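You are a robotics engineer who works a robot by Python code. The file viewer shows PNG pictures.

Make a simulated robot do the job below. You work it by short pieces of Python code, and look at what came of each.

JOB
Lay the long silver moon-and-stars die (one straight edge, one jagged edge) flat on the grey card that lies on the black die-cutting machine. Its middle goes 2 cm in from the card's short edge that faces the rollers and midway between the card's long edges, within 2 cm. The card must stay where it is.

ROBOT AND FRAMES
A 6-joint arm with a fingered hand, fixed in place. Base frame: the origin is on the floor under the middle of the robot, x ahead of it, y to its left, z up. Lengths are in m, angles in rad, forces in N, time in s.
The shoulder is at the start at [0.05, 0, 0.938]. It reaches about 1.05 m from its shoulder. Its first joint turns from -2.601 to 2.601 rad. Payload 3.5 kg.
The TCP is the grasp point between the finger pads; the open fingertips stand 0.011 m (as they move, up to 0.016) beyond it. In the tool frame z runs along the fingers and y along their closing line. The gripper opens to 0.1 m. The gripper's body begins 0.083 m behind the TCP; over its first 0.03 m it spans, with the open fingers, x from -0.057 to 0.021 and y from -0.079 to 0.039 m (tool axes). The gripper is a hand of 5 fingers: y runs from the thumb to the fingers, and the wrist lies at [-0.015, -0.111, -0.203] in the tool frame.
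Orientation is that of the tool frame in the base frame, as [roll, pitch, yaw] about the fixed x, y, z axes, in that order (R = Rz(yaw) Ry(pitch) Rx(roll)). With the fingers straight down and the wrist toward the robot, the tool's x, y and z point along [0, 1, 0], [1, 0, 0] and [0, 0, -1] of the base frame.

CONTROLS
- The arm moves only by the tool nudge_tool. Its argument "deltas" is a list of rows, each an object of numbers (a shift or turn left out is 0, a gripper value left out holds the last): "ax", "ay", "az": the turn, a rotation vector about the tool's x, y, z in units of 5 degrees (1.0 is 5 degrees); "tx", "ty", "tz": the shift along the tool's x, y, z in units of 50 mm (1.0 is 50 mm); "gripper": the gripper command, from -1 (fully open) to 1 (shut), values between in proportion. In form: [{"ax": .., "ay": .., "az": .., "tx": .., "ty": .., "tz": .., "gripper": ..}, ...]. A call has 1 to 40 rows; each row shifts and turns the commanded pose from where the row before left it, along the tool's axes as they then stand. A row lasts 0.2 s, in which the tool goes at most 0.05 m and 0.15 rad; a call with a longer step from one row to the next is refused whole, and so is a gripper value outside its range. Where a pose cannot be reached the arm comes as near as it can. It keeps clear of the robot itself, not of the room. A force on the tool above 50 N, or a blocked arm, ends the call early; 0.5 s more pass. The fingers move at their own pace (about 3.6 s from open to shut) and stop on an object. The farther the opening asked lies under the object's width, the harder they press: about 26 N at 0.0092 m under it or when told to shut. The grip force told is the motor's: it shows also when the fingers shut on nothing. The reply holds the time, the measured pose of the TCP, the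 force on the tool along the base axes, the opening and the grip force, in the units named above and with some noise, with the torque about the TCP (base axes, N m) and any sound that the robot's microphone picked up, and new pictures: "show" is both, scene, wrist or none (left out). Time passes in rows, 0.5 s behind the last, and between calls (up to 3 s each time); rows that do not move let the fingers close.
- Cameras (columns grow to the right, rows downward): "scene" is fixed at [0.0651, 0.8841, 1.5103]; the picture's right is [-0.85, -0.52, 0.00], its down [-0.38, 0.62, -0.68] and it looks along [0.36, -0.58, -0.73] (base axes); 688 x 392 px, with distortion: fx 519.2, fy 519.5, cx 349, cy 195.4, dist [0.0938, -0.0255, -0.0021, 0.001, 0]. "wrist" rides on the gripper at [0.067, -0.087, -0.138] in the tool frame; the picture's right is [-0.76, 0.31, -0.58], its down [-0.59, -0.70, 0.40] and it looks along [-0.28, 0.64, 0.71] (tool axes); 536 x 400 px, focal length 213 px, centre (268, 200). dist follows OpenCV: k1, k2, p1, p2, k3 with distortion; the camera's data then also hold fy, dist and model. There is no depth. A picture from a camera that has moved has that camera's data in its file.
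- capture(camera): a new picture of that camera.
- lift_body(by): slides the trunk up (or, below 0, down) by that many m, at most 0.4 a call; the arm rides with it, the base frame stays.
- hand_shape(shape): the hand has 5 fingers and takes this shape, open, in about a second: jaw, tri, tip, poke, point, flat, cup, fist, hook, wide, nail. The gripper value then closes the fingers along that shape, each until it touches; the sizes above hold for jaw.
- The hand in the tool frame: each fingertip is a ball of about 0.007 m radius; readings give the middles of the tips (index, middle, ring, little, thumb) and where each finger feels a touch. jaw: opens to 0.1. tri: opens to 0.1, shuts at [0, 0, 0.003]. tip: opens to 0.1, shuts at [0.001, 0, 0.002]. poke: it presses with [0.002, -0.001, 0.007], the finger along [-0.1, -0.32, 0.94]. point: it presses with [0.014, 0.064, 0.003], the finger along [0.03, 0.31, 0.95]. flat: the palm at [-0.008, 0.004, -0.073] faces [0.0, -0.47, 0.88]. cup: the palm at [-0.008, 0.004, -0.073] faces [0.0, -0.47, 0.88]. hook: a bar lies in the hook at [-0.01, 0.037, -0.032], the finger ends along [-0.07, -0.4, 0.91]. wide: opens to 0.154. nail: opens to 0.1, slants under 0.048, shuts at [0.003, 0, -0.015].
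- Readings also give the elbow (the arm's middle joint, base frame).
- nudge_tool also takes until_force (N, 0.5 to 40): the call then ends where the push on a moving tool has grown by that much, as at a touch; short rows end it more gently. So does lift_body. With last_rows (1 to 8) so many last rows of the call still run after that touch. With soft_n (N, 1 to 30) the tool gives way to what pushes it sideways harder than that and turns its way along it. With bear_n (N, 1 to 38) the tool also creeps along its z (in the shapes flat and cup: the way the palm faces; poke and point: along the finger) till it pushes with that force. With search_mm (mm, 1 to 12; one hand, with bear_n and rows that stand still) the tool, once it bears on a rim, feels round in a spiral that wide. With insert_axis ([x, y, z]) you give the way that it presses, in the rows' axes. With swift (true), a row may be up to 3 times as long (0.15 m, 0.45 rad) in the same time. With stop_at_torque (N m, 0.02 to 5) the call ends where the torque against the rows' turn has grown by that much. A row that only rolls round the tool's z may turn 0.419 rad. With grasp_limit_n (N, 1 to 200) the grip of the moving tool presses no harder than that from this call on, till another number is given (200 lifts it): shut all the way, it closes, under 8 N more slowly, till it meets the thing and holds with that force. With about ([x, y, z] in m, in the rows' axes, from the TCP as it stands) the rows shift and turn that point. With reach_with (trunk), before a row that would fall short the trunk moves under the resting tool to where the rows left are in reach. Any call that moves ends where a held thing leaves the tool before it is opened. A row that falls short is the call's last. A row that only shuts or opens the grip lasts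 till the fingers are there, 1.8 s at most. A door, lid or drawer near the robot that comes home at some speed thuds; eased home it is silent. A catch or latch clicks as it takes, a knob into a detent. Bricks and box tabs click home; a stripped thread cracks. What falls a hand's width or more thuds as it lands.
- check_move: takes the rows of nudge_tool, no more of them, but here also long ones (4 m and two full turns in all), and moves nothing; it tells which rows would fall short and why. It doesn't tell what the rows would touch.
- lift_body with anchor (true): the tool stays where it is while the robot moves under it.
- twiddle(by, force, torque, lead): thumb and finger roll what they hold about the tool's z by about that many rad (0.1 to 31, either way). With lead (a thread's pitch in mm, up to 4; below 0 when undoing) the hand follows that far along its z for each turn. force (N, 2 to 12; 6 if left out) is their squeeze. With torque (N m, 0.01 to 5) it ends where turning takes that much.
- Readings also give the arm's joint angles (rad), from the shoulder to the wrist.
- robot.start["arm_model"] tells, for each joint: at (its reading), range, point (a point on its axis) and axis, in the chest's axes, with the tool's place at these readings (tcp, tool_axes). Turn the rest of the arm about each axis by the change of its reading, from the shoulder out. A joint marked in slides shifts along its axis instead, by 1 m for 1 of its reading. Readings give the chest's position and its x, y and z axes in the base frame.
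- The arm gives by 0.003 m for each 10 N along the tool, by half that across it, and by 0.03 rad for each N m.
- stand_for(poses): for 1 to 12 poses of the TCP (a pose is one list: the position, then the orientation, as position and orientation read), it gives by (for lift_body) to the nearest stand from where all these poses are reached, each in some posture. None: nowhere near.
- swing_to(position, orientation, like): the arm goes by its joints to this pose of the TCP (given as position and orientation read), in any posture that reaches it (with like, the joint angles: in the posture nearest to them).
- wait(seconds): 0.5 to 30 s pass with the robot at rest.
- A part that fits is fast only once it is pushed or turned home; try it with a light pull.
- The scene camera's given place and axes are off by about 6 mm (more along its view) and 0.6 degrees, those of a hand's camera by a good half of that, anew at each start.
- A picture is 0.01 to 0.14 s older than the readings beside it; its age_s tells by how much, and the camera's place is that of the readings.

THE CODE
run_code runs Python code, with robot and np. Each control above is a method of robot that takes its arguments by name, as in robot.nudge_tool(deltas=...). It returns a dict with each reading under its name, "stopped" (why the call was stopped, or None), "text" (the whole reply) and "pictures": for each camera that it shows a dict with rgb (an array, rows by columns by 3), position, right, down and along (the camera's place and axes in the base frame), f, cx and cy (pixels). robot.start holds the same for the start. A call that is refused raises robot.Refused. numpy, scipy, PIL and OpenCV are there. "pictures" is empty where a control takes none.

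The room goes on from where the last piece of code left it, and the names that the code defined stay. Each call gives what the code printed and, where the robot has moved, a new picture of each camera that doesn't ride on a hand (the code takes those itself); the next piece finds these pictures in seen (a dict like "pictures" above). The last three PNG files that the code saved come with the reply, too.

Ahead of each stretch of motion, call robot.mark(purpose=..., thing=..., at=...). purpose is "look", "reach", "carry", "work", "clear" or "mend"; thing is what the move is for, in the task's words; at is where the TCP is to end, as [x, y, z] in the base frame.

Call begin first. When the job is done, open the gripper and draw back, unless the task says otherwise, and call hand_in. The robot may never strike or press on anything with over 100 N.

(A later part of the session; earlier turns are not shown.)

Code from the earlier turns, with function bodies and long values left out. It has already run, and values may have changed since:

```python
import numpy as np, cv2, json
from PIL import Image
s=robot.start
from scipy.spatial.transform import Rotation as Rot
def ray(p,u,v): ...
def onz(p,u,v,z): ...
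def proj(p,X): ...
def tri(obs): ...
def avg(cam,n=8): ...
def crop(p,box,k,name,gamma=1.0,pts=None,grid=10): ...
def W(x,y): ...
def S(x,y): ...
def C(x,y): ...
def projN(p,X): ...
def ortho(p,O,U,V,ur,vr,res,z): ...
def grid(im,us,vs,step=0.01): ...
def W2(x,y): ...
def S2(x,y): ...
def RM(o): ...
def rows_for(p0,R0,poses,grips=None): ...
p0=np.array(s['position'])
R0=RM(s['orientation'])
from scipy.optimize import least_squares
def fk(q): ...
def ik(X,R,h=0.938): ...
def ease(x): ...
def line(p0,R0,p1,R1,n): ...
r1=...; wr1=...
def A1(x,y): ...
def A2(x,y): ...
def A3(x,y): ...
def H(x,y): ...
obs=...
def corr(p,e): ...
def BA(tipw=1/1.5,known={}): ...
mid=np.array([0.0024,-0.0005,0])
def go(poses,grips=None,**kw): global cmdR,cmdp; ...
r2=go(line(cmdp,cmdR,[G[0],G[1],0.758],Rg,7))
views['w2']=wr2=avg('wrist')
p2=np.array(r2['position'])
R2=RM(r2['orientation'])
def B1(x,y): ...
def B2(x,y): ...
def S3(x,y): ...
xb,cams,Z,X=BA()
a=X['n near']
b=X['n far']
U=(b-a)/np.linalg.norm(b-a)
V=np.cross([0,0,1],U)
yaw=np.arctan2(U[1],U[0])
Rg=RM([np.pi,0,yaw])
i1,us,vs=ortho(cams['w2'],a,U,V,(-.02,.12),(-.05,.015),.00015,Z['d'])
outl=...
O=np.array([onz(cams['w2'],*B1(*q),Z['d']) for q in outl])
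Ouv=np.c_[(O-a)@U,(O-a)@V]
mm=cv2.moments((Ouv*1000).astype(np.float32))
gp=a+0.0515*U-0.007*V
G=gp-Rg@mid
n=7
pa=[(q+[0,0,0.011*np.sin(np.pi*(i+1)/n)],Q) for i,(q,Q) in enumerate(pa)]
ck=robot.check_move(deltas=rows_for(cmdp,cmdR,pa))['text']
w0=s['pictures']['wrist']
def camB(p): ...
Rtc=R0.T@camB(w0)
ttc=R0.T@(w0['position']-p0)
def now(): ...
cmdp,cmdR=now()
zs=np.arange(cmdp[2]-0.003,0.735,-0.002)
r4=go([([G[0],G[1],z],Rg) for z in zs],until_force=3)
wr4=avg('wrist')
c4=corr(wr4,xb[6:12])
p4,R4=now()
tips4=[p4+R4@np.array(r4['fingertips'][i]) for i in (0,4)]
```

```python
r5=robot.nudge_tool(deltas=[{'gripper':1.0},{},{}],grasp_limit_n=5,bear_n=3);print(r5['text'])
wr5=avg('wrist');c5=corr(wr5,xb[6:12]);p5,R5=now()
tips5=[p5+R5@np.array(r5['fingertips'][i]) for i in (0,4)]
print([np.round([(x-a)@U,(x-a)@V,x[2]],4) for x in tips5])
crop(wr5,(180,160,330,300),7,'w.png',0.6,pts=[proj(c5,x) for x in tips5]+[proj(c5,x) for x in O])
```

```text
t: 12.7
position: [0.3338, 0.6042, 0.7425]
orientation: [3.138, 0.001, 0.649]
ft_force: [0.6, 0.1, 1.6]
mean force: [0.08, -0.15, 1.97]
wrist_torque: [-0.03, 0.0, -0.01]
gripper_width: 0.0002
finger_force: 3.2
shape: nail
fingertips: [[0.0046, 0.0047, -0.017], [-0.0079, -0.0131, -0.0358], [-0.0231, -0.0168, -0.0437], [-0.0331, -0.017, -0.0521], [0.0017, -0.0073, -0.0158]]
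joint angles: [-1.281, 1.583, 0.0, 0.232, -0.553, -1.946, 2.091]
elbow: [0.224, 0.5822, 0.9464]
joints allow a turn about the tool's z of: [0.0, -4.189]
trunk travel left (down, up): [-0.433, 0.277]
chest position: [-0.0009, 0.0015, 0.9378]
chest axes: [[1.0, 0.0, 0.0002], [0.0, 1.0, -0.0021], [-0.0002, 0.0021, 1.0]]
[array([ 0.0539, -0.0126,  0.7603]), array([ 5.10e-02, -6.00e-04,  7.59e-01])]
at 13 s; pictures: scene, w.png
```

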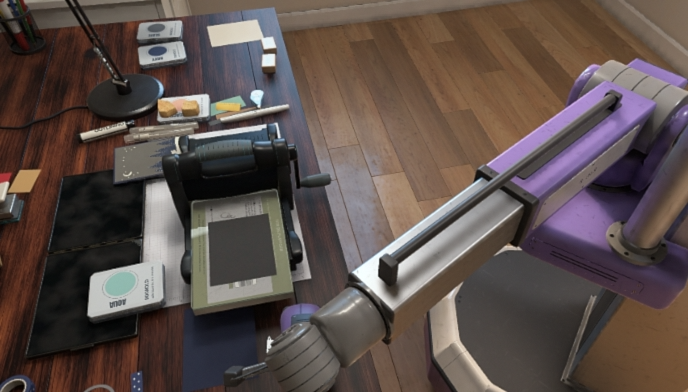

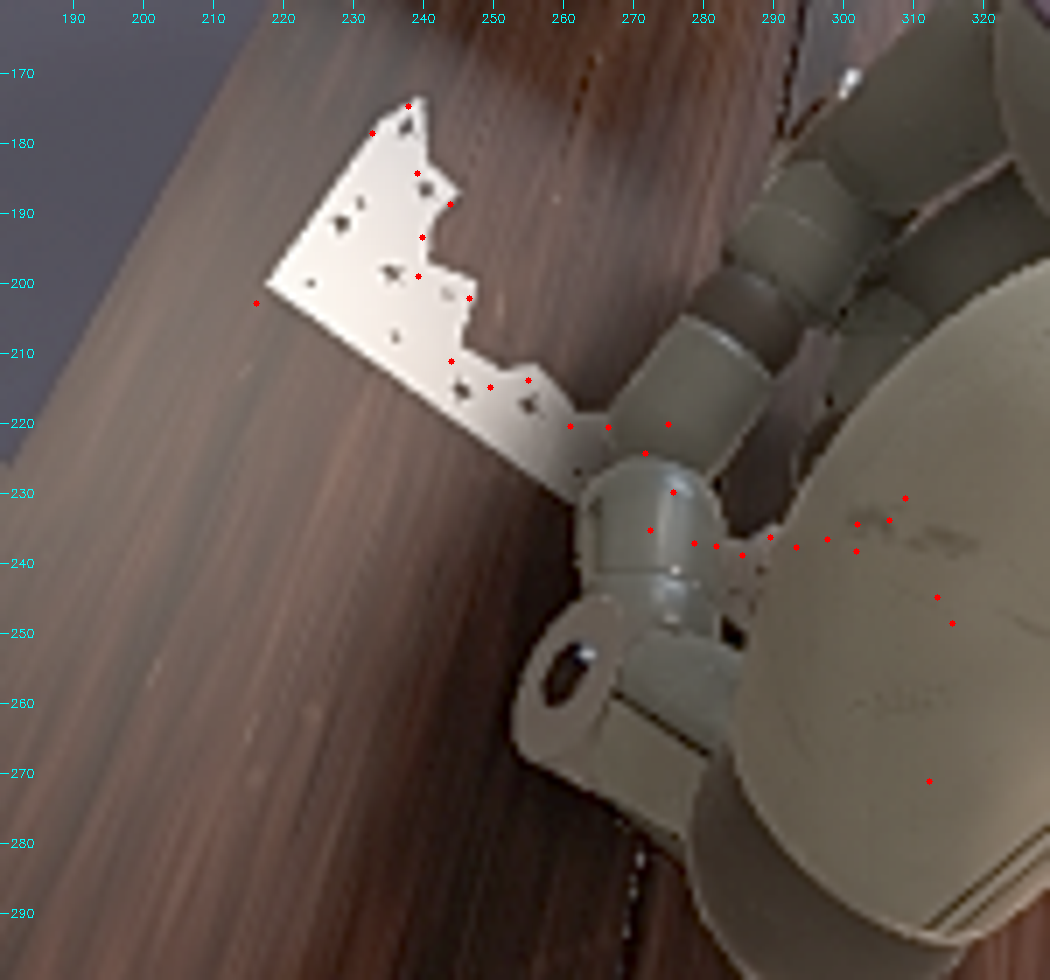

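```python
cr=(X['card far-roller']+X['card near-roller'])/2;co=(X['card far-out']+X['card near-out'])/2
Vc=(co-cr)/np.linalg.norm(co-cr);Uc=np.cross(Vc,[0,0,1]);T=cr+0.02*Vc;print(T,np.degrees(np.arctan2(Uc[1],Uc[0])))
robot.mark(purpose='carry',thing='long silver moon-and-stars die',at=[float(T[0]),float(T[1]),0.804])
r6=robot.nudge_tool(deltas=[{'tz':-0.08},{'tz':-0.12}]);print(r6['text'])
wr6=avg('wrist');c6=corr(wr6,xb[6:12]);p6,R6=now()
tips6=[p6+R6@np.array(r6['fingertips'][i]) for i in (0,4)]
crop(wr6,(180,160,330,300),7,'w.png',0.6,pts=[proj(c6,x) for x in tips6]+[proj(c6,x) for x in O])
```

```text
[0.53237881 0.49250702 0.81046576] 45.127842879714635
t: 13.5
position: [0.3329, 0.6043, 0.7527]
orientation: [3.138, 0.0, 0.649]
ft_force: [-0.5, -0.3, -0.1]
wrist_torque: [0.0, 0.01, -0.02]
gripper_width: 0.0002
finger_force: 3.6
shape: nail
fingertips: [[0.0048, 0.0035, -0.0168], [-0.008, -0.0138, -0.0411], [-0.0226, -0.0175, -0.048], [-0.0318, -0.0179, -0.0561], [0.0026, -0.0081, -0.0161]]
joint angles: [-1.281, 1.597, 0.0, 0.232, -0.555, -1.958, 2.084]
elbow: [0.2238, 0.5876, 0.9556]
joints allow a turn about the tool's z of: [0.0, -4.189]
trunk travel left (down, up): [-0.433, 0.277]
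chest position: [-0.0009, 0.0016, 0.9379]
chest axes: [[1.0, 0.0, 0.0001], [0.0, 1.0, -0.0022], [-0.0001, 0.0022, 1.0]]
at 13 s; pictures: scene, w.png
```

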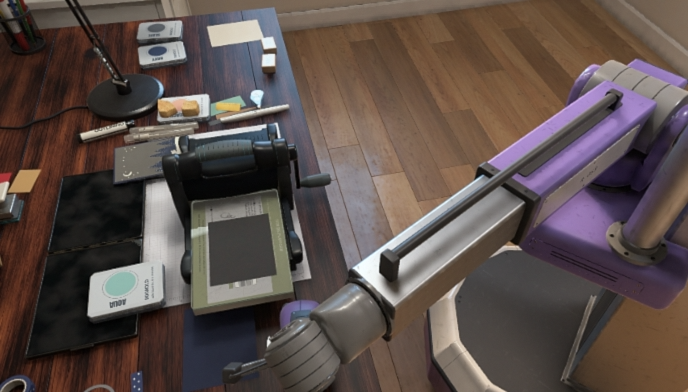

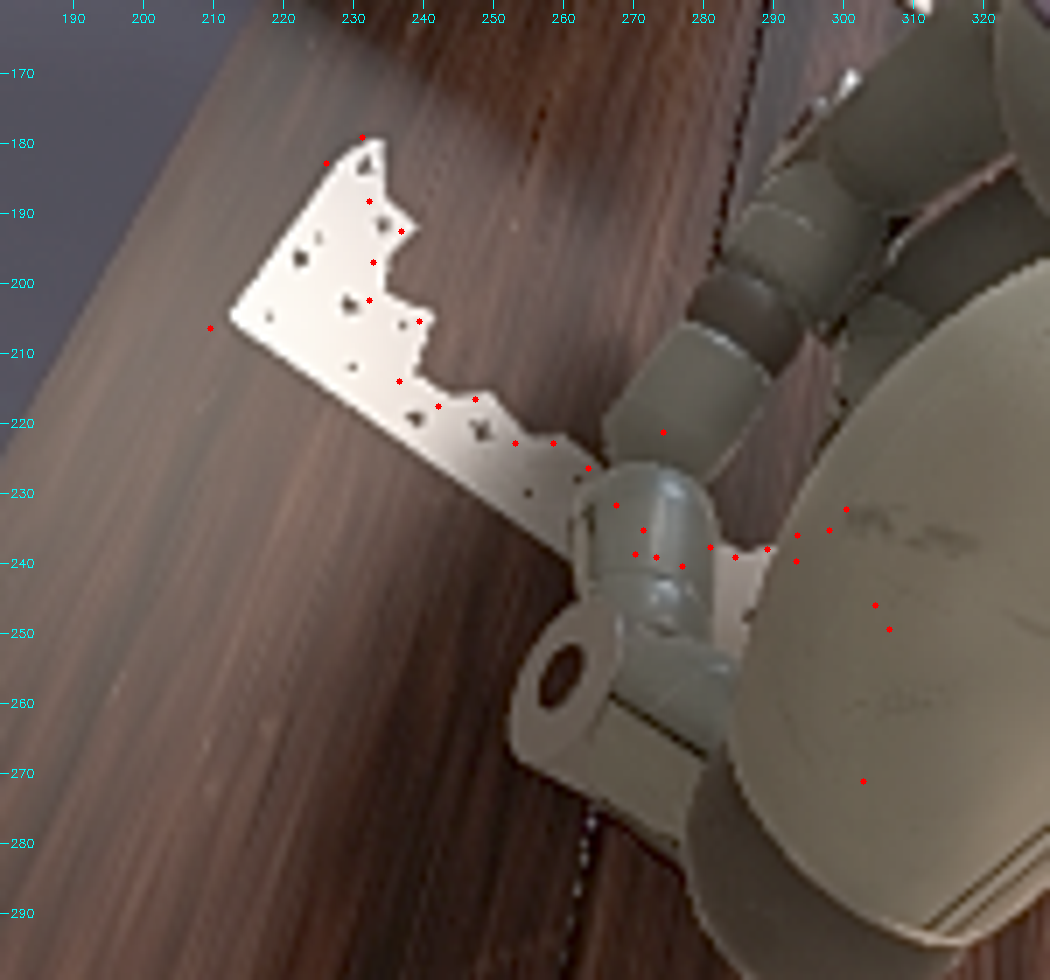

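```python
ct=dict(corr(dict(w0,position=ttc,right=Rtc[:,0],down=Rtc[:,1],along=Rtc[:,2]),xb[6:12]))
def side(img,x=0.002):
    ys=np.arange(-.055,.045,.0001);zs=np.arange(-.05,.005,.0001)
    Gd=np.zeros((len(zs),len(ys),3));Gd[...,0]=x;Gd[...,1]=ys[None];Gd[...,2]=zs[:,None]
    m=projN(ct,Gd).astype(np.float32)
    im=cv2.remap((255*(img/255.)**.55).astype(np.uint8),m[...,0],m[...,1],cv2.INTER_CUBIC)
    return grid(im,ys,-zs)
Image.fromarray(np.vstack([side(wr1['rgb']),side(wr6['rgb'])])).save('o.png')
wr6=avg('wrist',24)
crop(wr6,(245,195,305,275),14,'w.png',0.6)
crop(wr1,(235,185,305,300),10,'w2.png',0.6)
for r in (r1,r2,r4,r5,r6): print(r['position'])
for p in (wr1,wr2,wr4,wr5,wr6):
    R=camB(p)@Rtc.T;print((p['position']-R@ttc).round(4),Rot.from_matrix(R).as_euler('xyz').round(4))
print([now()[0].round(4) for i in range(4)])
print(ttc)
```

```text
[0.3354, 0.5322, 0.8411]
[0.3429, 0.5251, 0.7589]
[0.3331, 0.6049, 0.744]
[0.3338, 0.6042, 0.7425]
[0.3329, 0.6043, 0.7527]
[0.3357 0.5328 0.8416] [-3.1408  0.0039  0.7718]
[0.3433 0.5257 0.7598] [3.1409 0.0034 0.7713]
[0.3319 0.6044 0.7448] [ 3.1337e+00 -3.0000e-04  6.4970e-01]
[0.3334 0.6038 0.7433] [3.1358e+00 2.0000e-03 6.5130e-01]
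[0.3317 0.604  0.7539] [ 3.1375 -0.      0.6511]
[array([0.3317, 0.604 , 0.7539]), array([0.3317, 0.604 , 0.7539]), array([0.3317, 0.604 , 0.7539]), array([0.3317, 0.604 , 0.7539])]
[ 0.06678979 -0.08613403 -0.13664898]
at 13 s; pictures: o.png, w.png, w2.png
```

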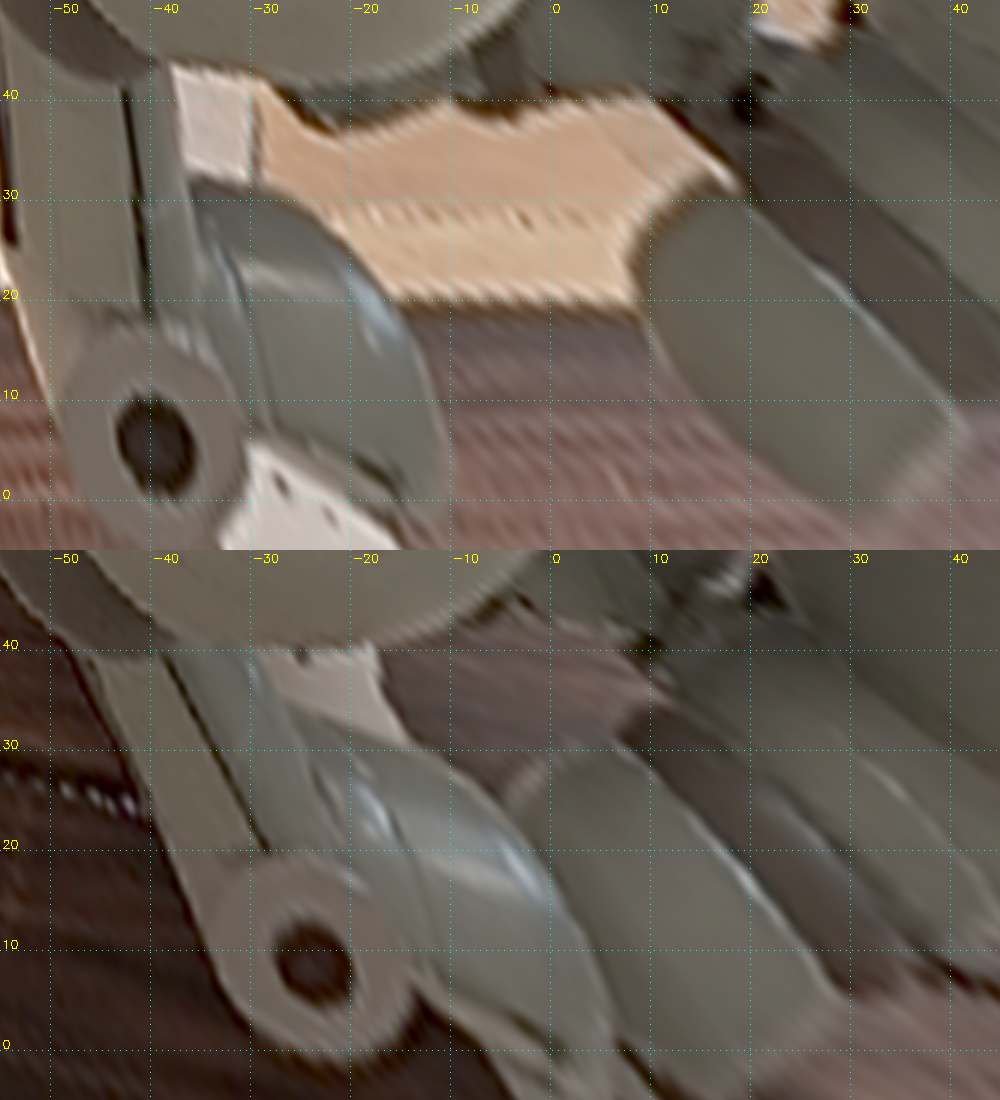

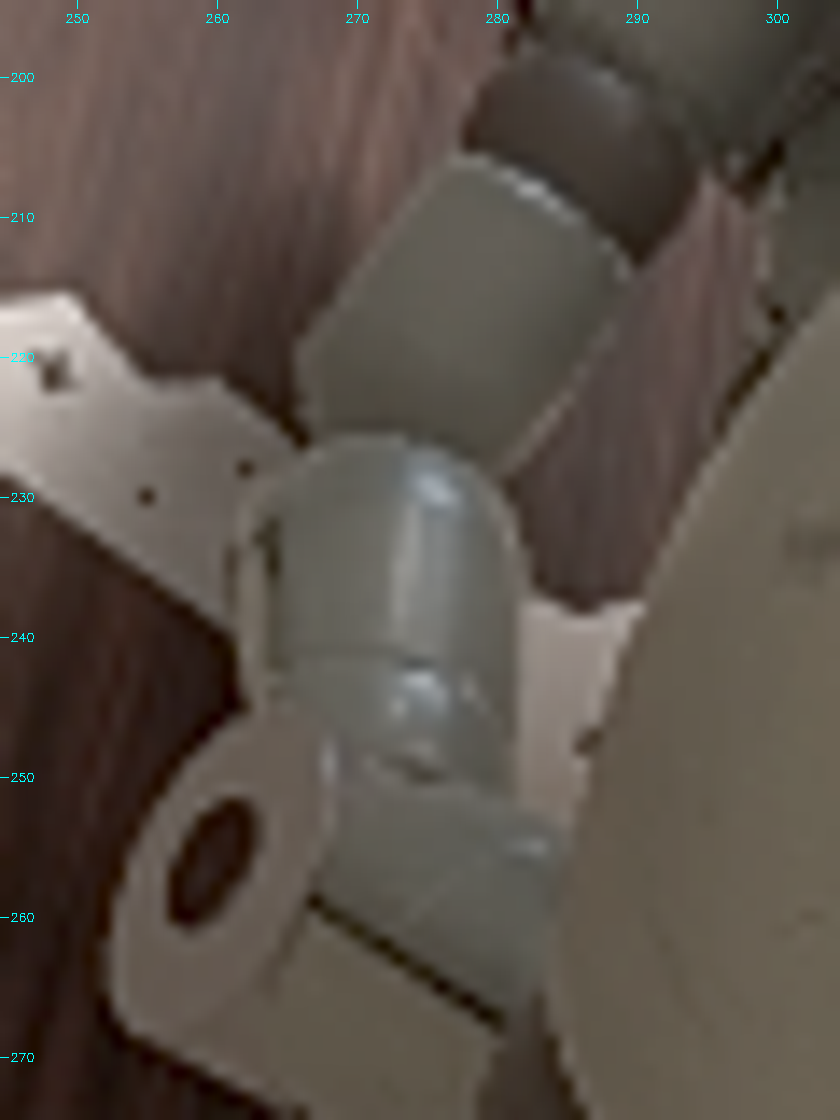

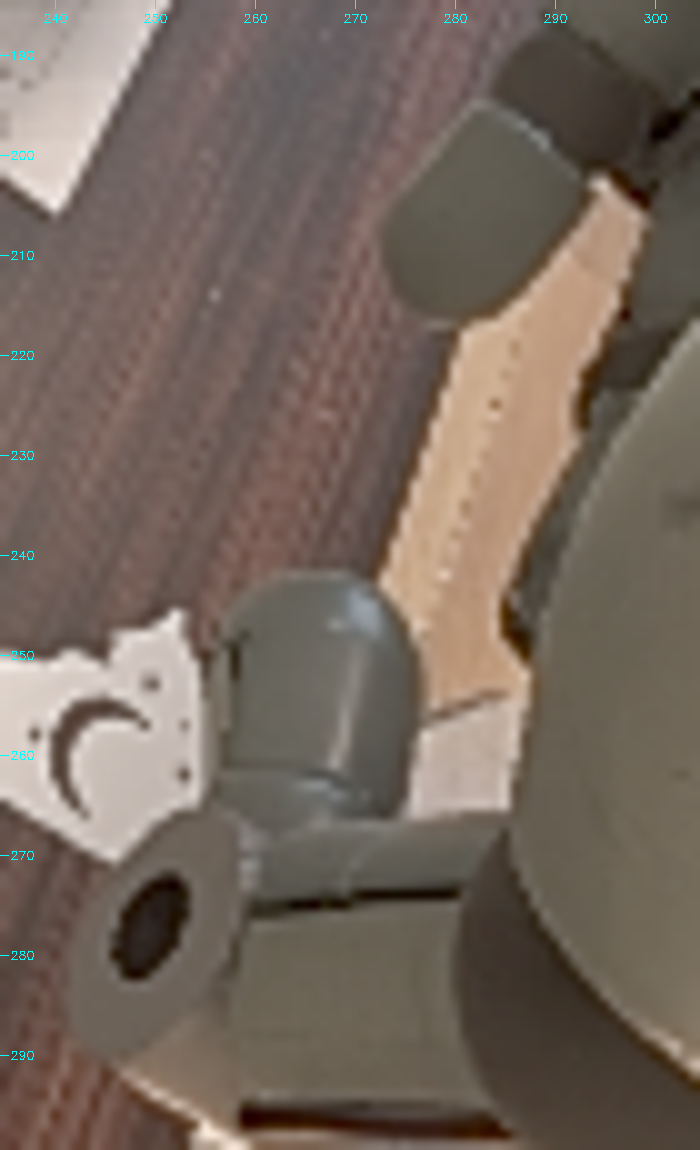

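```python
def gray(p): return cv2.cvtColor((255*(p['rgb']/255.)**.55).astype(np.uint8),cv2.COLOR_RGB2GRAY)
Image.fromarray(np.hstack([(255*(p['rgb']/255.)**.6).astype(np.uint8) for p in (wr4,wr5)])).resize((1608,600),Image.LANCZOS).save('o.png')
stars_uv={}
for nm,q in dict(s1=(362,107),s2=(362,181),s3=(210,221),s4=(269,282),s5=(324,427),s6=(424,443),s7=(549,574),d1=(130,293),d2=(243,360),d3=(473,524),d4=(560,502),far=(60,297),s8=(777,680),s9=(926,624),s10=(948,731),s11=(904,802),near=(904,891),tip=(397,70),peak=(977,533)).items():
    x=onz(cams['w2'],*B1(*q),Z['d']);stars_uv[nm]=np.array([(x-a)@U,(x-a)@V])
def D(x,y): return (180+x/7-.5,160+y/7-.5)
def fit2d(cam,pts,z):
    A=np.array([stars_uv[k] for k in pts]);Bq=np.array([onz(cam,*q,z)[:2] for q in pts.values()])
    ca,cb=A.mean(0),Bq.mean(0);Hh=(A-ca).T@(Bq-cb);th=np.arctan2(Hh[0,1]-Hh[1,0],Hh[0,0]+Hh[1,1])
    Rr=np.array([[np.cos(th),-np.sin(th)],[np.sin(th),np.cos(th)]]);o=cb-Rr@ca
    return np.r_[o,z],th,np.abs(A@Rr.T+o-Bq).max()
f4=fit2d(c4,dict(s1=D(385,147),s2=D(403,209),s3=D(320,243),s4=D(372,293),s5=D(443,410),s6=D(510,423),s7=D(619,527),d1=D(289,304),d2=D(375,358),d3=D(559,487)),Z['d'])
f5=fit2d(c5,dict(s1=D(406,126),s2=D(426,189),s3=D(341,223),s4=D(392,273),s5=D(462,390),s6=D(529,405),d1=D(311,283),d2=D(396,336)),Z['d'])
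f6=fit2d(c6,dict(s1=D(364,165),s2=D(383,224),s3=D(301,258),s4=D(351,305),s5=D(415,418),s6=D(482,430),d1=D(270,316),d2=D(353,367),d3=D(528,493)),Z['d'])
for f in (f4,f5,f6):
    mdl=f[0]+0.05*np.array([np.cos(f[1]),np.sin(f[1]),0]);print(round((mdl-a)@U,4),round((mdl-a)@V,4),np.degrees(f[1]),f[2])
def relpose(pa_,ca_,pb_,mask,z):
    g0,g1=gray(pa_),gray(pb_)
    pts=cv2.goodFeaturesToTrack(g0,300,0.003,5,mask=mask)
    q,st,er=cv2.calcOpticalFlowPyrLK(g0,g1,pts,None,winSize=(21,21),maxLevel=2)
    pts,q=pts[st[:,0]==1,0],q[st[:,0]==1,0]
    return np.array([onz(ca_,*p,z) for p in pts]),q
mk=np.zeros((400,536),np.uint8);cv2.fillPoly(mk,[np.array([[120,270],[200,220],[240,260],[235,300],[290,330],[270,399],[10,399]])],255)
Xa,qa=relpose(wr4,c4,wr5,mk,Z['t'])
mk=np.zeros((400,536),np.uint8);cv2.fillPoly(mk,[np.array([proj(c4,X[k]) for k in ('label far','label near','card near-out','card far-out')]).astype(int)],255)
Xb,qb=relpose(wr4,c4,wr5,mk,Z['l'])
XX=np.vstack([Xa,Xb]);qq=np.vstack([qa,qb])
rr=least_squares(lambda e:(projN(corr(c4,e),XX)-qq).ravel(),np.zeros(6),x_scale=1e-3,loss='cauchy',f_scale=.2)
cc=corr(c4,rr.x);print(len(Xa),len(Xb),np.median(abs(rr.fun)))
Rr=camB(cc)@camB(c4).T
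print('TCP shift by image',cc['position']+Rr@(p4-c4['position'])-p4,'by data',p5-p4,Rot.from_matrix(Rr).as_rotvec())
```

```text
0.0497 0.0013 37.18557118659726 0.0003584997195336115
0.05 -0.0024 36.71128701581502 0.0001562361965221637
0.0489 -0.002 36.71652883992817 0.00027541167876299344
299 29 0.2904646187910487
TCP shift by image [ 0.00012999 -0.00026362 -0.00221023] by data [ 0.00145184 -0.0005648  -0.00152749] [0.00032392 0.00184982 0.00100767]
at 13 s; pictures: o.png
```

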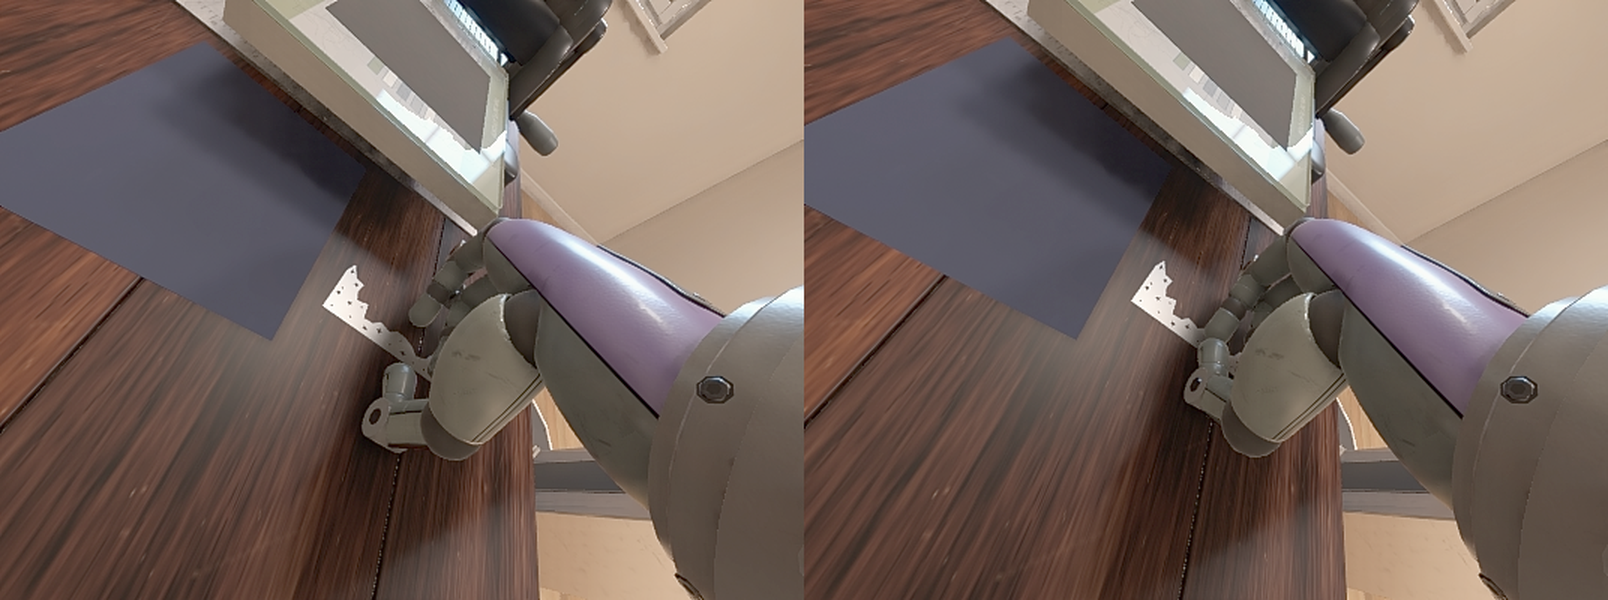

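```python
a2,th2=f6[0],f6[1];U2=np.array([np.cos(th2),np.sin(th2),0]);V2=np.cross([0,0,1],U2)
def Rt(th,al,be=0): return RM([np.pi,0,th])@Rot.from_rotvec([al,be,0]).as_matrix()
Rn=Rt(th2,-0.05)
nm_=np.array([0.0028,-0.0008,-0.007])
gp2=a2+0.0228*U2-0.0155*V2;gp2[2]=Z['t']
G2=gp2-Rn@nm_;print(G2,p6)
for h in (0.938,1.0,1.04,1.08):
    print(h,[ik(G2+[0,0,dz],Rt(th2,al),h)[0][5] for al in (-.05,-.11) for dz in (0,.03,.08)],ik(T+[0,0,0.0],Rt(np.radians(45),-.11),h)[0])
```

```text
[0.3153556  0.57715376 0.74360188] [0.33171617 0.60396713 0.75390254]
0.938 [np.float64(-1.981), np.float64(-2.017), np.float64(-2.076), np.float64(-2.01), np.float64(-2.045), np.float64(-2.101)] [-0.992  1.659  0.     0.213 -0.757 -1.777  1.661]
1.0 [np.float64(-1.906), np.float64(-1.942), np.float64(-2.003), np.float64(-1.938), np.float64(-1.973), np.float64(-2.031)] [-0.992  1.569 -0.     0.21  -0.747 -1.712  1.723]
1.04 [np.float64(-1.857), np.float64(-1.894), np.float64(-1.954), np.float64(-1.892), np.float64(-1.927), np.float64(-1.985)] [-0.992  1.511  0.     0.211 -0.742 -1.669  1.762]
1.08 [np.float64(-1.809), np.float64(-1.845), np.float64(-1.906), np.float64(-1.846), np.float64(-1.88), np.float64(-1.938)] [-0.992  1.454  0.     0.215 -0.739 -1.627  1.801]
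at 13 s; pictures: none, as the robot has not moved
```

```python
robot.mark(purpose='mend',thing='long silver moon-and-stars die',at=[float(x) for x in G2])
r=robot.lift_body(by=0.1,anchor=True);print(r['text'])
cmdp,cmdR=np.array(r['position']),RM(r['orientation'])
def gv(w): return 1-20*w
n=6
r7=go(line(cmdp,cmdR,G2+[0,0,0.006],Rn,n),[gv(0.029)]*n)
def show(r,name='w.png',pose=None):
    wr=avg('wrist');c=corr(wr,xb[6:12]);p,R=now()
    o,th=pose if pose else (a2,th2);Uu=np.array([np.cos(th),np.sin(th),0]);Vv=np.cross([0,0,1],Uu)
    tp=[p+R@np.array(r['fingertips'][i]) for i in (0,4)]
    print('tips uv',[np.round([(x-o)@Uu,(x-o)@Vv,x[2]],4) for x in tp])
    crop(wr,(160,140,330,300),6,name,0.6,pts=[proj(c,x) for x in tp]+[proj(c,o+u*Uu+v*Vv) for u,v in Ouv])
    return wr,c,p,R
wr7,c7,p7,R7=show(r7)
```

```text
t: 15.5
position: [0.3328, 0.6039, 0.7526]
orientation: [3.138, 0.001, 0.649]
ft_force: [-0.9, 0.4, -0.4]
wrist_torque: [0.0, 0.01, -0.01]
gripper_width: 0.0002
finger_force: 3.0
shape: nail
fingertips: [[0.0048, 0.0035, -0.0168], [-0.008, -0.0138, -0.0411], [-0.0226, -0.0175, -0.048], [-0.0318, -0.0179, -0.0561], [0.0026, -0.0081, -0.0161]]
joint angles: [-1.281, 1.457, 0.0, 0.237, -0.531, -1.838, 2.161]
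elbow: [0.2267, 0.5863, 0.968]
trunk travel left (down, up): [-0.533, 0.177]
chest position: [-0.0008, 0.002, 1.037]
chest axes: [[1.0, 0.0, 0.0001], [0.0, 1.0, -0.0023], [-0.0001, 0.0023, 1.0]]
t: 17.1
position: [0.3147, 0.5763, 0.7484]
orientation: [3.093, -0.006, 0.636]
ft_force: [0.1, -0.1, 0.5]
wrist_torque: [-0.04, 0.03, 0.04]
gripper_width: 0.0294
finger_force: 0.1
shape: nail
fingertips: [[0.0014, 0.0215, -0.0137], [-0.0083, -0.0112, -0.0327], [-0.024, -0.016, -0.0403], [-0.0328, -0.0155, -0.0489], [0.0023, -0.0227, -0.0146]]
joint angles: [-1.306, 1.442, 0.0, 0.213, -0.557, -1.864, 2.192]
elbow: [0.2077, 0.5647, 0.9598]
joints allow a turn about the tool's z of: [0.349, -4.538]
trunk travel left (down, up): [-0.533, 0.177]
chest position: [-0.0008, 0.0019, 1.037]
chest axes: [[1.0, 0.0, 0.0001], [0.0, 1.0, -0.0022], [-0.0001, 0.0022, 1.0]]
tips uv [array([ 0.0216, -0.0372,  0.7653]), array([0.0226, 0.007 , 0.7639])]
at 17 s; pictures: scene, w.png
```

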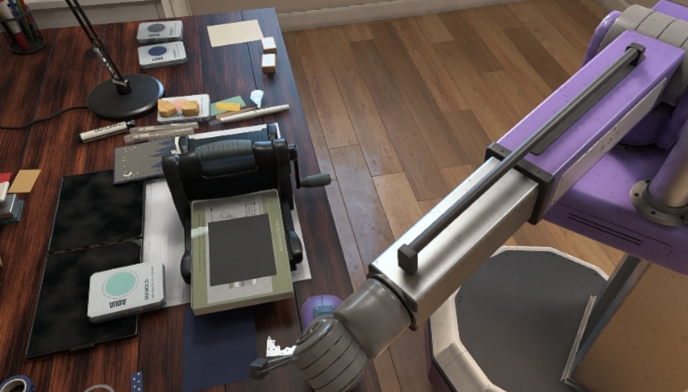

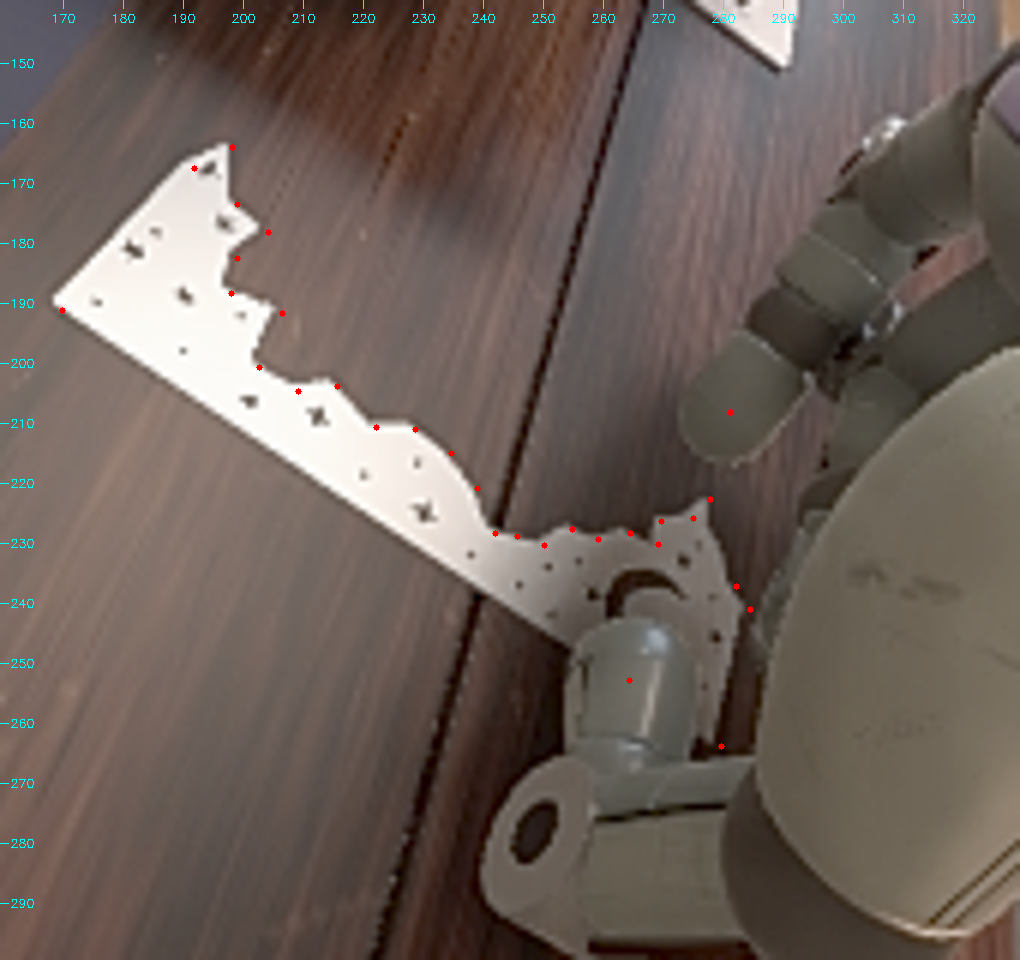

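```python
cmdp,cmdR=p7,R7
tg=p7+0.0015*U2+0.001*V2
r8=go([(tg-[0,0,d],R7) for d in np.arange(0.002,0.0125,0.0015)],until_force=3)
wr8,c8,p8,R8=show(r8);print(p8)
```

```text
t: 18.8
position: [0.3149, 0.5777, 0.7453]
orientation: [3.093, -0.006, 0.636]
ft_force: [0.4, 1.3, 1.9]
wrist_torque: [0.03, 0.02, -0.02]
gripper_width: 0.0288
finger_force: 0.1
shape: nail
fingertips: [[0.0014, 0.0215, -0.0137], [-0.0083, -0.0112, -0.0327], [-0.024, -0.016, -0.0403], [-0.0328, -0.0155, -0.0489], [0.0017, -0.0223, -0.0145]]
touch: [-, -, -, -, [-0.002, -0.0243, -0.0063]]
joint angles: [-1.306, 1.435, 0.0, 0.215, -0.555, -1.859, 2.197]
elbow: [0.2062, 0.5688, 0.9545]
joints allow a turn about the tool's z of: [0.349, -4.538]
trunk travel left (down, up): [-0.532, 0.178]
chest position: [-0.0009, 0.0018, 1.037]
chest axes: [[1.0, 0.0, 0.0002], [0.0, 1.0, -0.0021], [-0.0002, 0.0021, 1.0]]
stopped in row 6: the force on the tool changed by as much as was asked; the commanded pose now lies on the row's line, as far along as the tool got
tips uv [array([ 0.0228, -0.0366,  0.7598]), array([0.0231, 0.0072, 0.7584])]
[0.31603273 0.57871027 0.74500756]
at 19 s; pictures: scene, w.png
```

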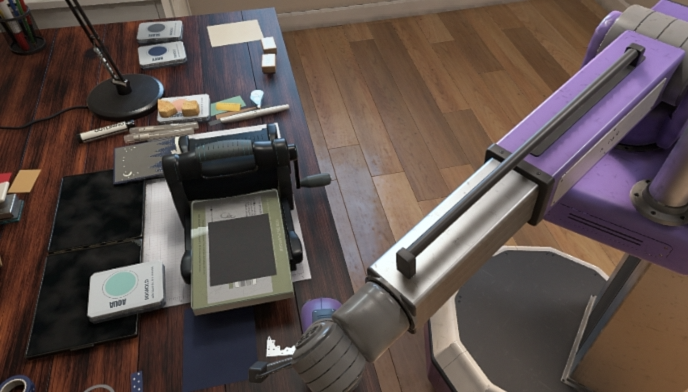

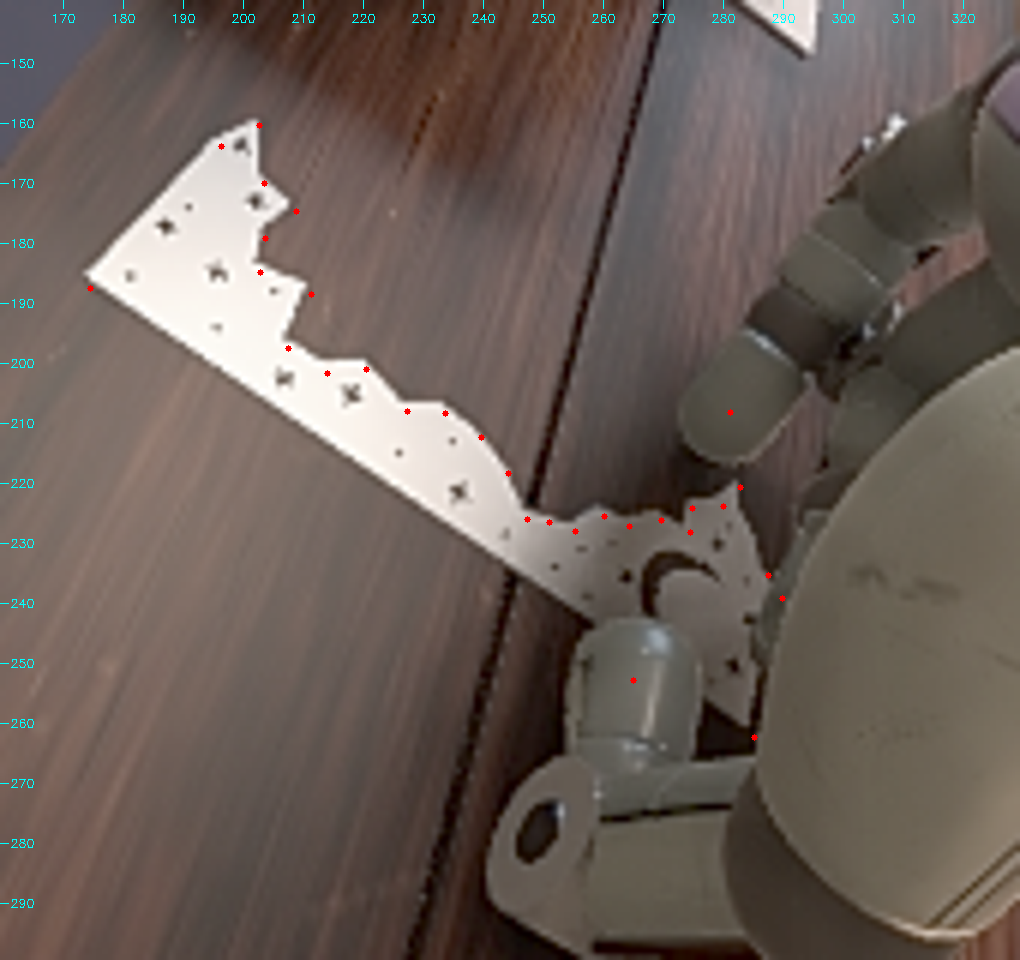

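```python
cmdp,cmdR=p8,R8
tg=p8+0.0037*V2
r9=go([(p8+(tg-p8)*k,R8) for k in (0,0,.33,.66,1,1,1,1)],[None,None,gv(.025),gv(.021),gv(.017),None,None,None],bear_n=4)
wr9,c9,p9,R9=show(r9);print(p9)
```

```text
t: 20.9
position: [0.3131, 0.5817, 0.7414]
orientation: [3.09, -0.008, 0.637]
ft_force: [1.7, 0.4, 7.7]
mean force: [0.51, 0.29, 3.41]
wrist_torque: [-0.03, 0.0, 0.03]
gripper_width: 0.0174
finger_force: 0.1
shape: nail
fingertips: [[0.0025, 0.015, -0.0158], [-0.0102, -0.0117, -0.0328], [-0.024, -0.016, -0.0403], [-0.0328, -0.0155, -0.0489], [0.0033, -0.0164, -0.0159]]
touch: [[0.0027, 0.0137, -0.0072], -, -, -, [-0.0005, -0.0167, -0.008]]
joint angles: [-1.311, 1.433, 0.0, 0.218, -0.555, -1.861, 2.203]
elbow: [0.2028, 0.5738, 0.9532]
joints allow a turn about the tool's z of: [0.349, -4.538]
trunk travel left (down, up): [-0.532, 0.178]
chest position: [-0.001, 0.002, 1.0368]
chest axes: [[1.0, -0.0001, 0.0003], [0.0001, 1.0, -0.0018], [-0.0003, 0.0018, 1.0]]
tips uv [array([ 0.0233, -0.0263,  0.7599]), array([0.0242, 0.005 , 0.7584])]
[0.31343655 0.58134623 0.74338405]
at 21 s; pictures: scene, w.png
```

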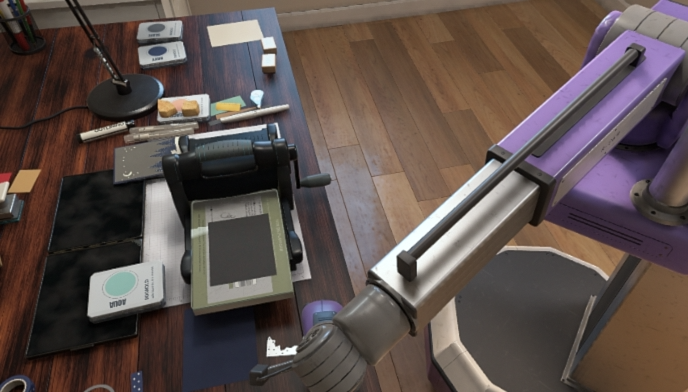

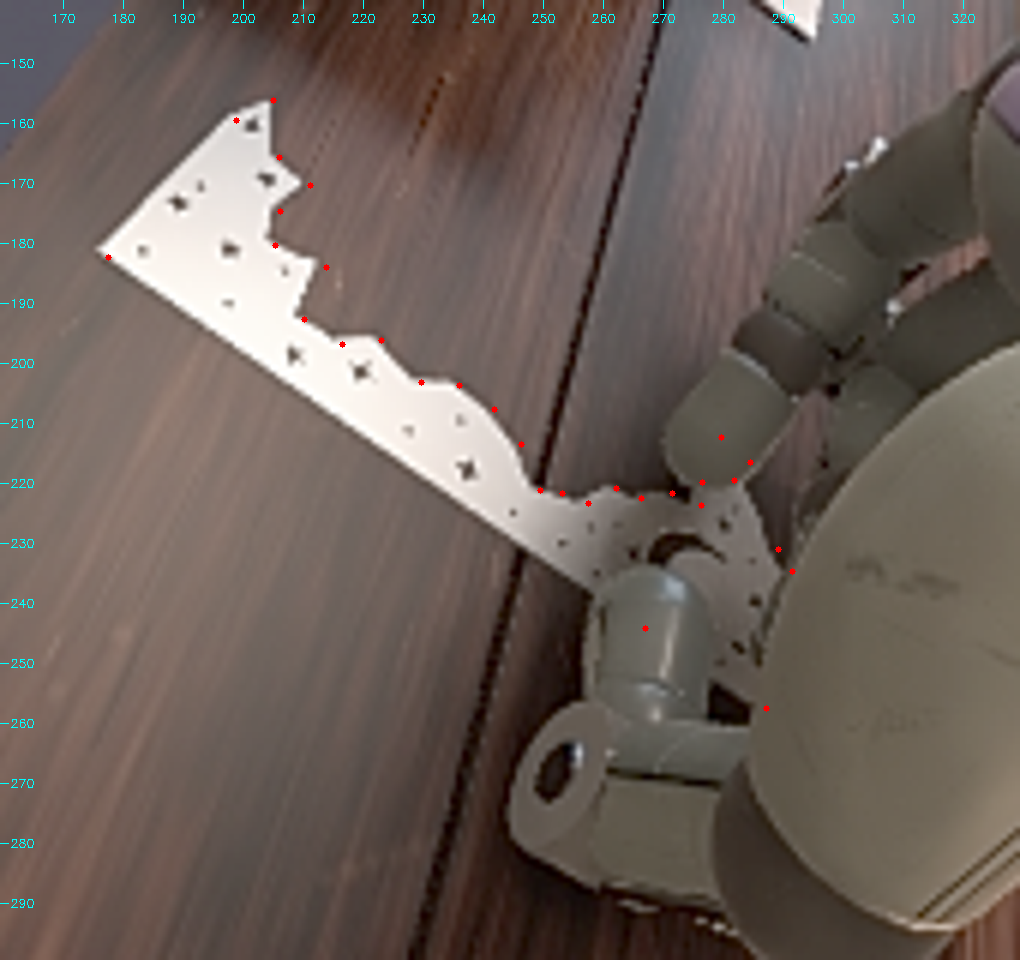

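```python
r10=robot.nudge_tool(deltas=[{'gripper':1.0},{}],grasp_limit_n=5,bear_n=4);print(r10['text'])
wr10,c10,p10,R10=show(r10);print(p10)
```

```text
t: 22.8
position: [0.3115, 0.5827, 0.7413]
orientation: [3.091, -0.006, 0.636]
ft_force: [0.1, 0.2, 2.6]
mean force: [-0.65, 0.94, 3.9]
wrist_torque: [0.04, -0.03, -0.02]
gripper_width: 0.0
finger_force: 4.8
shape: nail
fingertips: [[0.0035, 0.0055, -0.0154], [-0.0102, -0.0117, -0.0328], [-0.024, -0.016, -0.0403], [-0.0328, -0.0155, -0.0489], [0.0011, -0.0062, -0.016]]
touch: [-, -, -, -, [0.0035, -0.0024, -0.0113]]
joint angles: [-1.311, 1.433, 0.0, 0.218, -0.553, -1.861, 2.203]
elbow: [0.2028, 0.5738, 0.9532]
joints allow a turn about the tool's z of: [0.349, -4.538]
trunk travel left (down, up): [-0.532, 0.178]
chest position: [-0.0011, 0.0023, 1.0367]
chest axes: [[1.0, 0.0, 0.0003], [0.0, 1.0, -0.002], [-0.0003, 0.002, 1.0]]
tips uv [array([ 0.0235, -0.0153,  0.76  ]), array([ 0.0211, -0.0036,  0.76  ])]
[0.31179531 0.58210109 0.7443447 ]
at 23 s; pictures: scene, w.png
```

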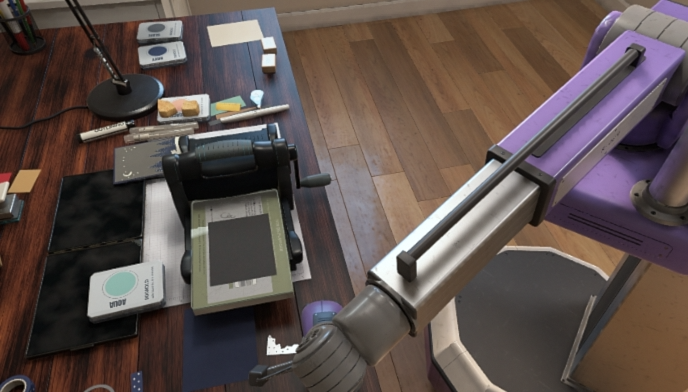

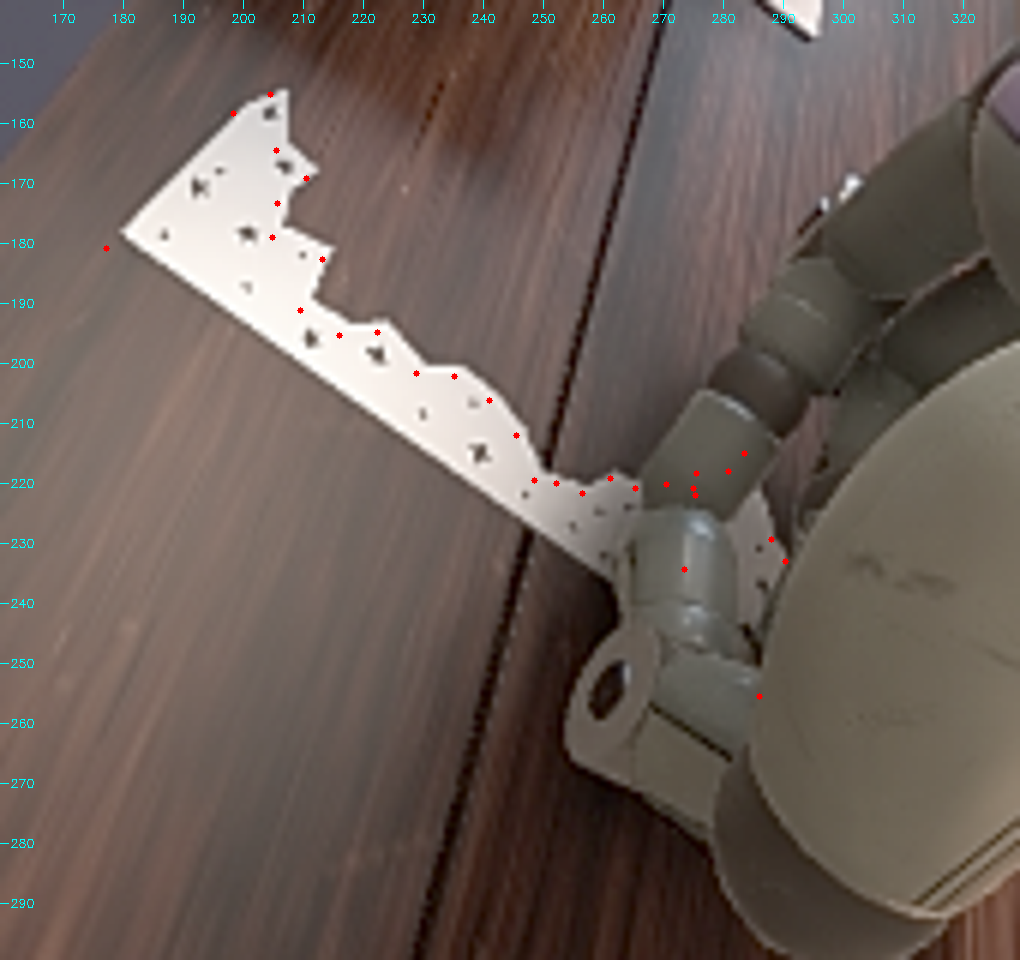

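```python
def E(x,y): return (160+x/6-.5,140+y/6-.5)
def refine(p,q,rad=2.6):
    g_=p['rgb'].astype(float).mean(2);q=np.array(q,float)
    for it in range(4):
        x0,y0=int(round(q[0])),int(round(q[1]));yy,xx=np.mgrid[y0-4:y0+5,x0-4:x0+5]
        w_=g_[y0-4:y0+5,x0-4:x0+5];mk=np.hypot(xx-q[0],yy-q[1])<=rad
        wt=np.clip(np.percentile(w_[mk],75)-w_,0,None)*mk
        q=np.array([(wt*xx).sum(),(wt*yy).sum()])/wt.sum()
    return q
def fit6(cam,pts,o,th):
    L=np.array([np.r_[stars_uv[k],0] for k in pts]);q=np.array(list(pts.values()))
    def f(x): return (projN(cam,x[:3]+Rot.from_euler('xyz',x[3:]).apply(L))-q).ravel()
    r=least_squares(f,np.r_[o,0,0,th],x_scale=[1e-3]*3+[1e-2]*3)
    return r.x,np.abs(r.fun).max()
q9=dict(s1=E(251,124),s2=E(266,179),s3=E(178,203),s4=E(229,249),s5=E(294,355),s6=E(360,371),s7=E(468,469),d1=E(142,250),d2=E(228,303),d3=E(408,430),d4=E(460,420))
q10=dict(s1=E(270,112),s2=E(284,166),s3=E(199,187),s4=E(248,234),s5=E(311,338),s6=E(376,354),s7=E(480,452),d1=E(164,234),d2=E(247,286),d3=E(423,414),d4=E(473,403))
for cam,q,nm in ((c9,q9,9),(c10,q10,10)):
    q={k:refine(cam,v) for k,v in q.items()}
    x,e=fit6(cam,q,a2,th2);print(nm,np.round([(x[:3]-a2)@U2,(x[:3]-a2)@V2,x[2]],4),np.degrees(x[3:]).round(1),e)
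    f=fit2d(cam,q,Z['d']);print('  flat',np.round([(f[0]-a2)@U2,(f[0]-a2)@V2],4),np.degrees(f[1]),f[2])
wr10=avg('wrist',20)
crop(wr10,(235,195,305,270),14,'w.png',0.55)
crop(wr9,(235,195,305,270),14,'w2.png',0.55)
sc10=avg('scene');crop(sc10,(255,320,345,375),10,'s.png',0.8)
```

```text
9 [0.0013 0.0008 0.7513] [ 1.  -0.1 36.2] 0.18695612505584336
  flat [0.0013 0.0009] 36.22404252971758 0.0002041018372618275
10 [-1.000e-04 -8.000e-04  7.517e-01] [ 0.6 -0.1 35.6] 0.17025303446857265
  flat [-0.0001 -0.0009] 35.588731954614396 0.00017145901621695714
at 23 s; pictures: w.png, w2.png, s.png
```

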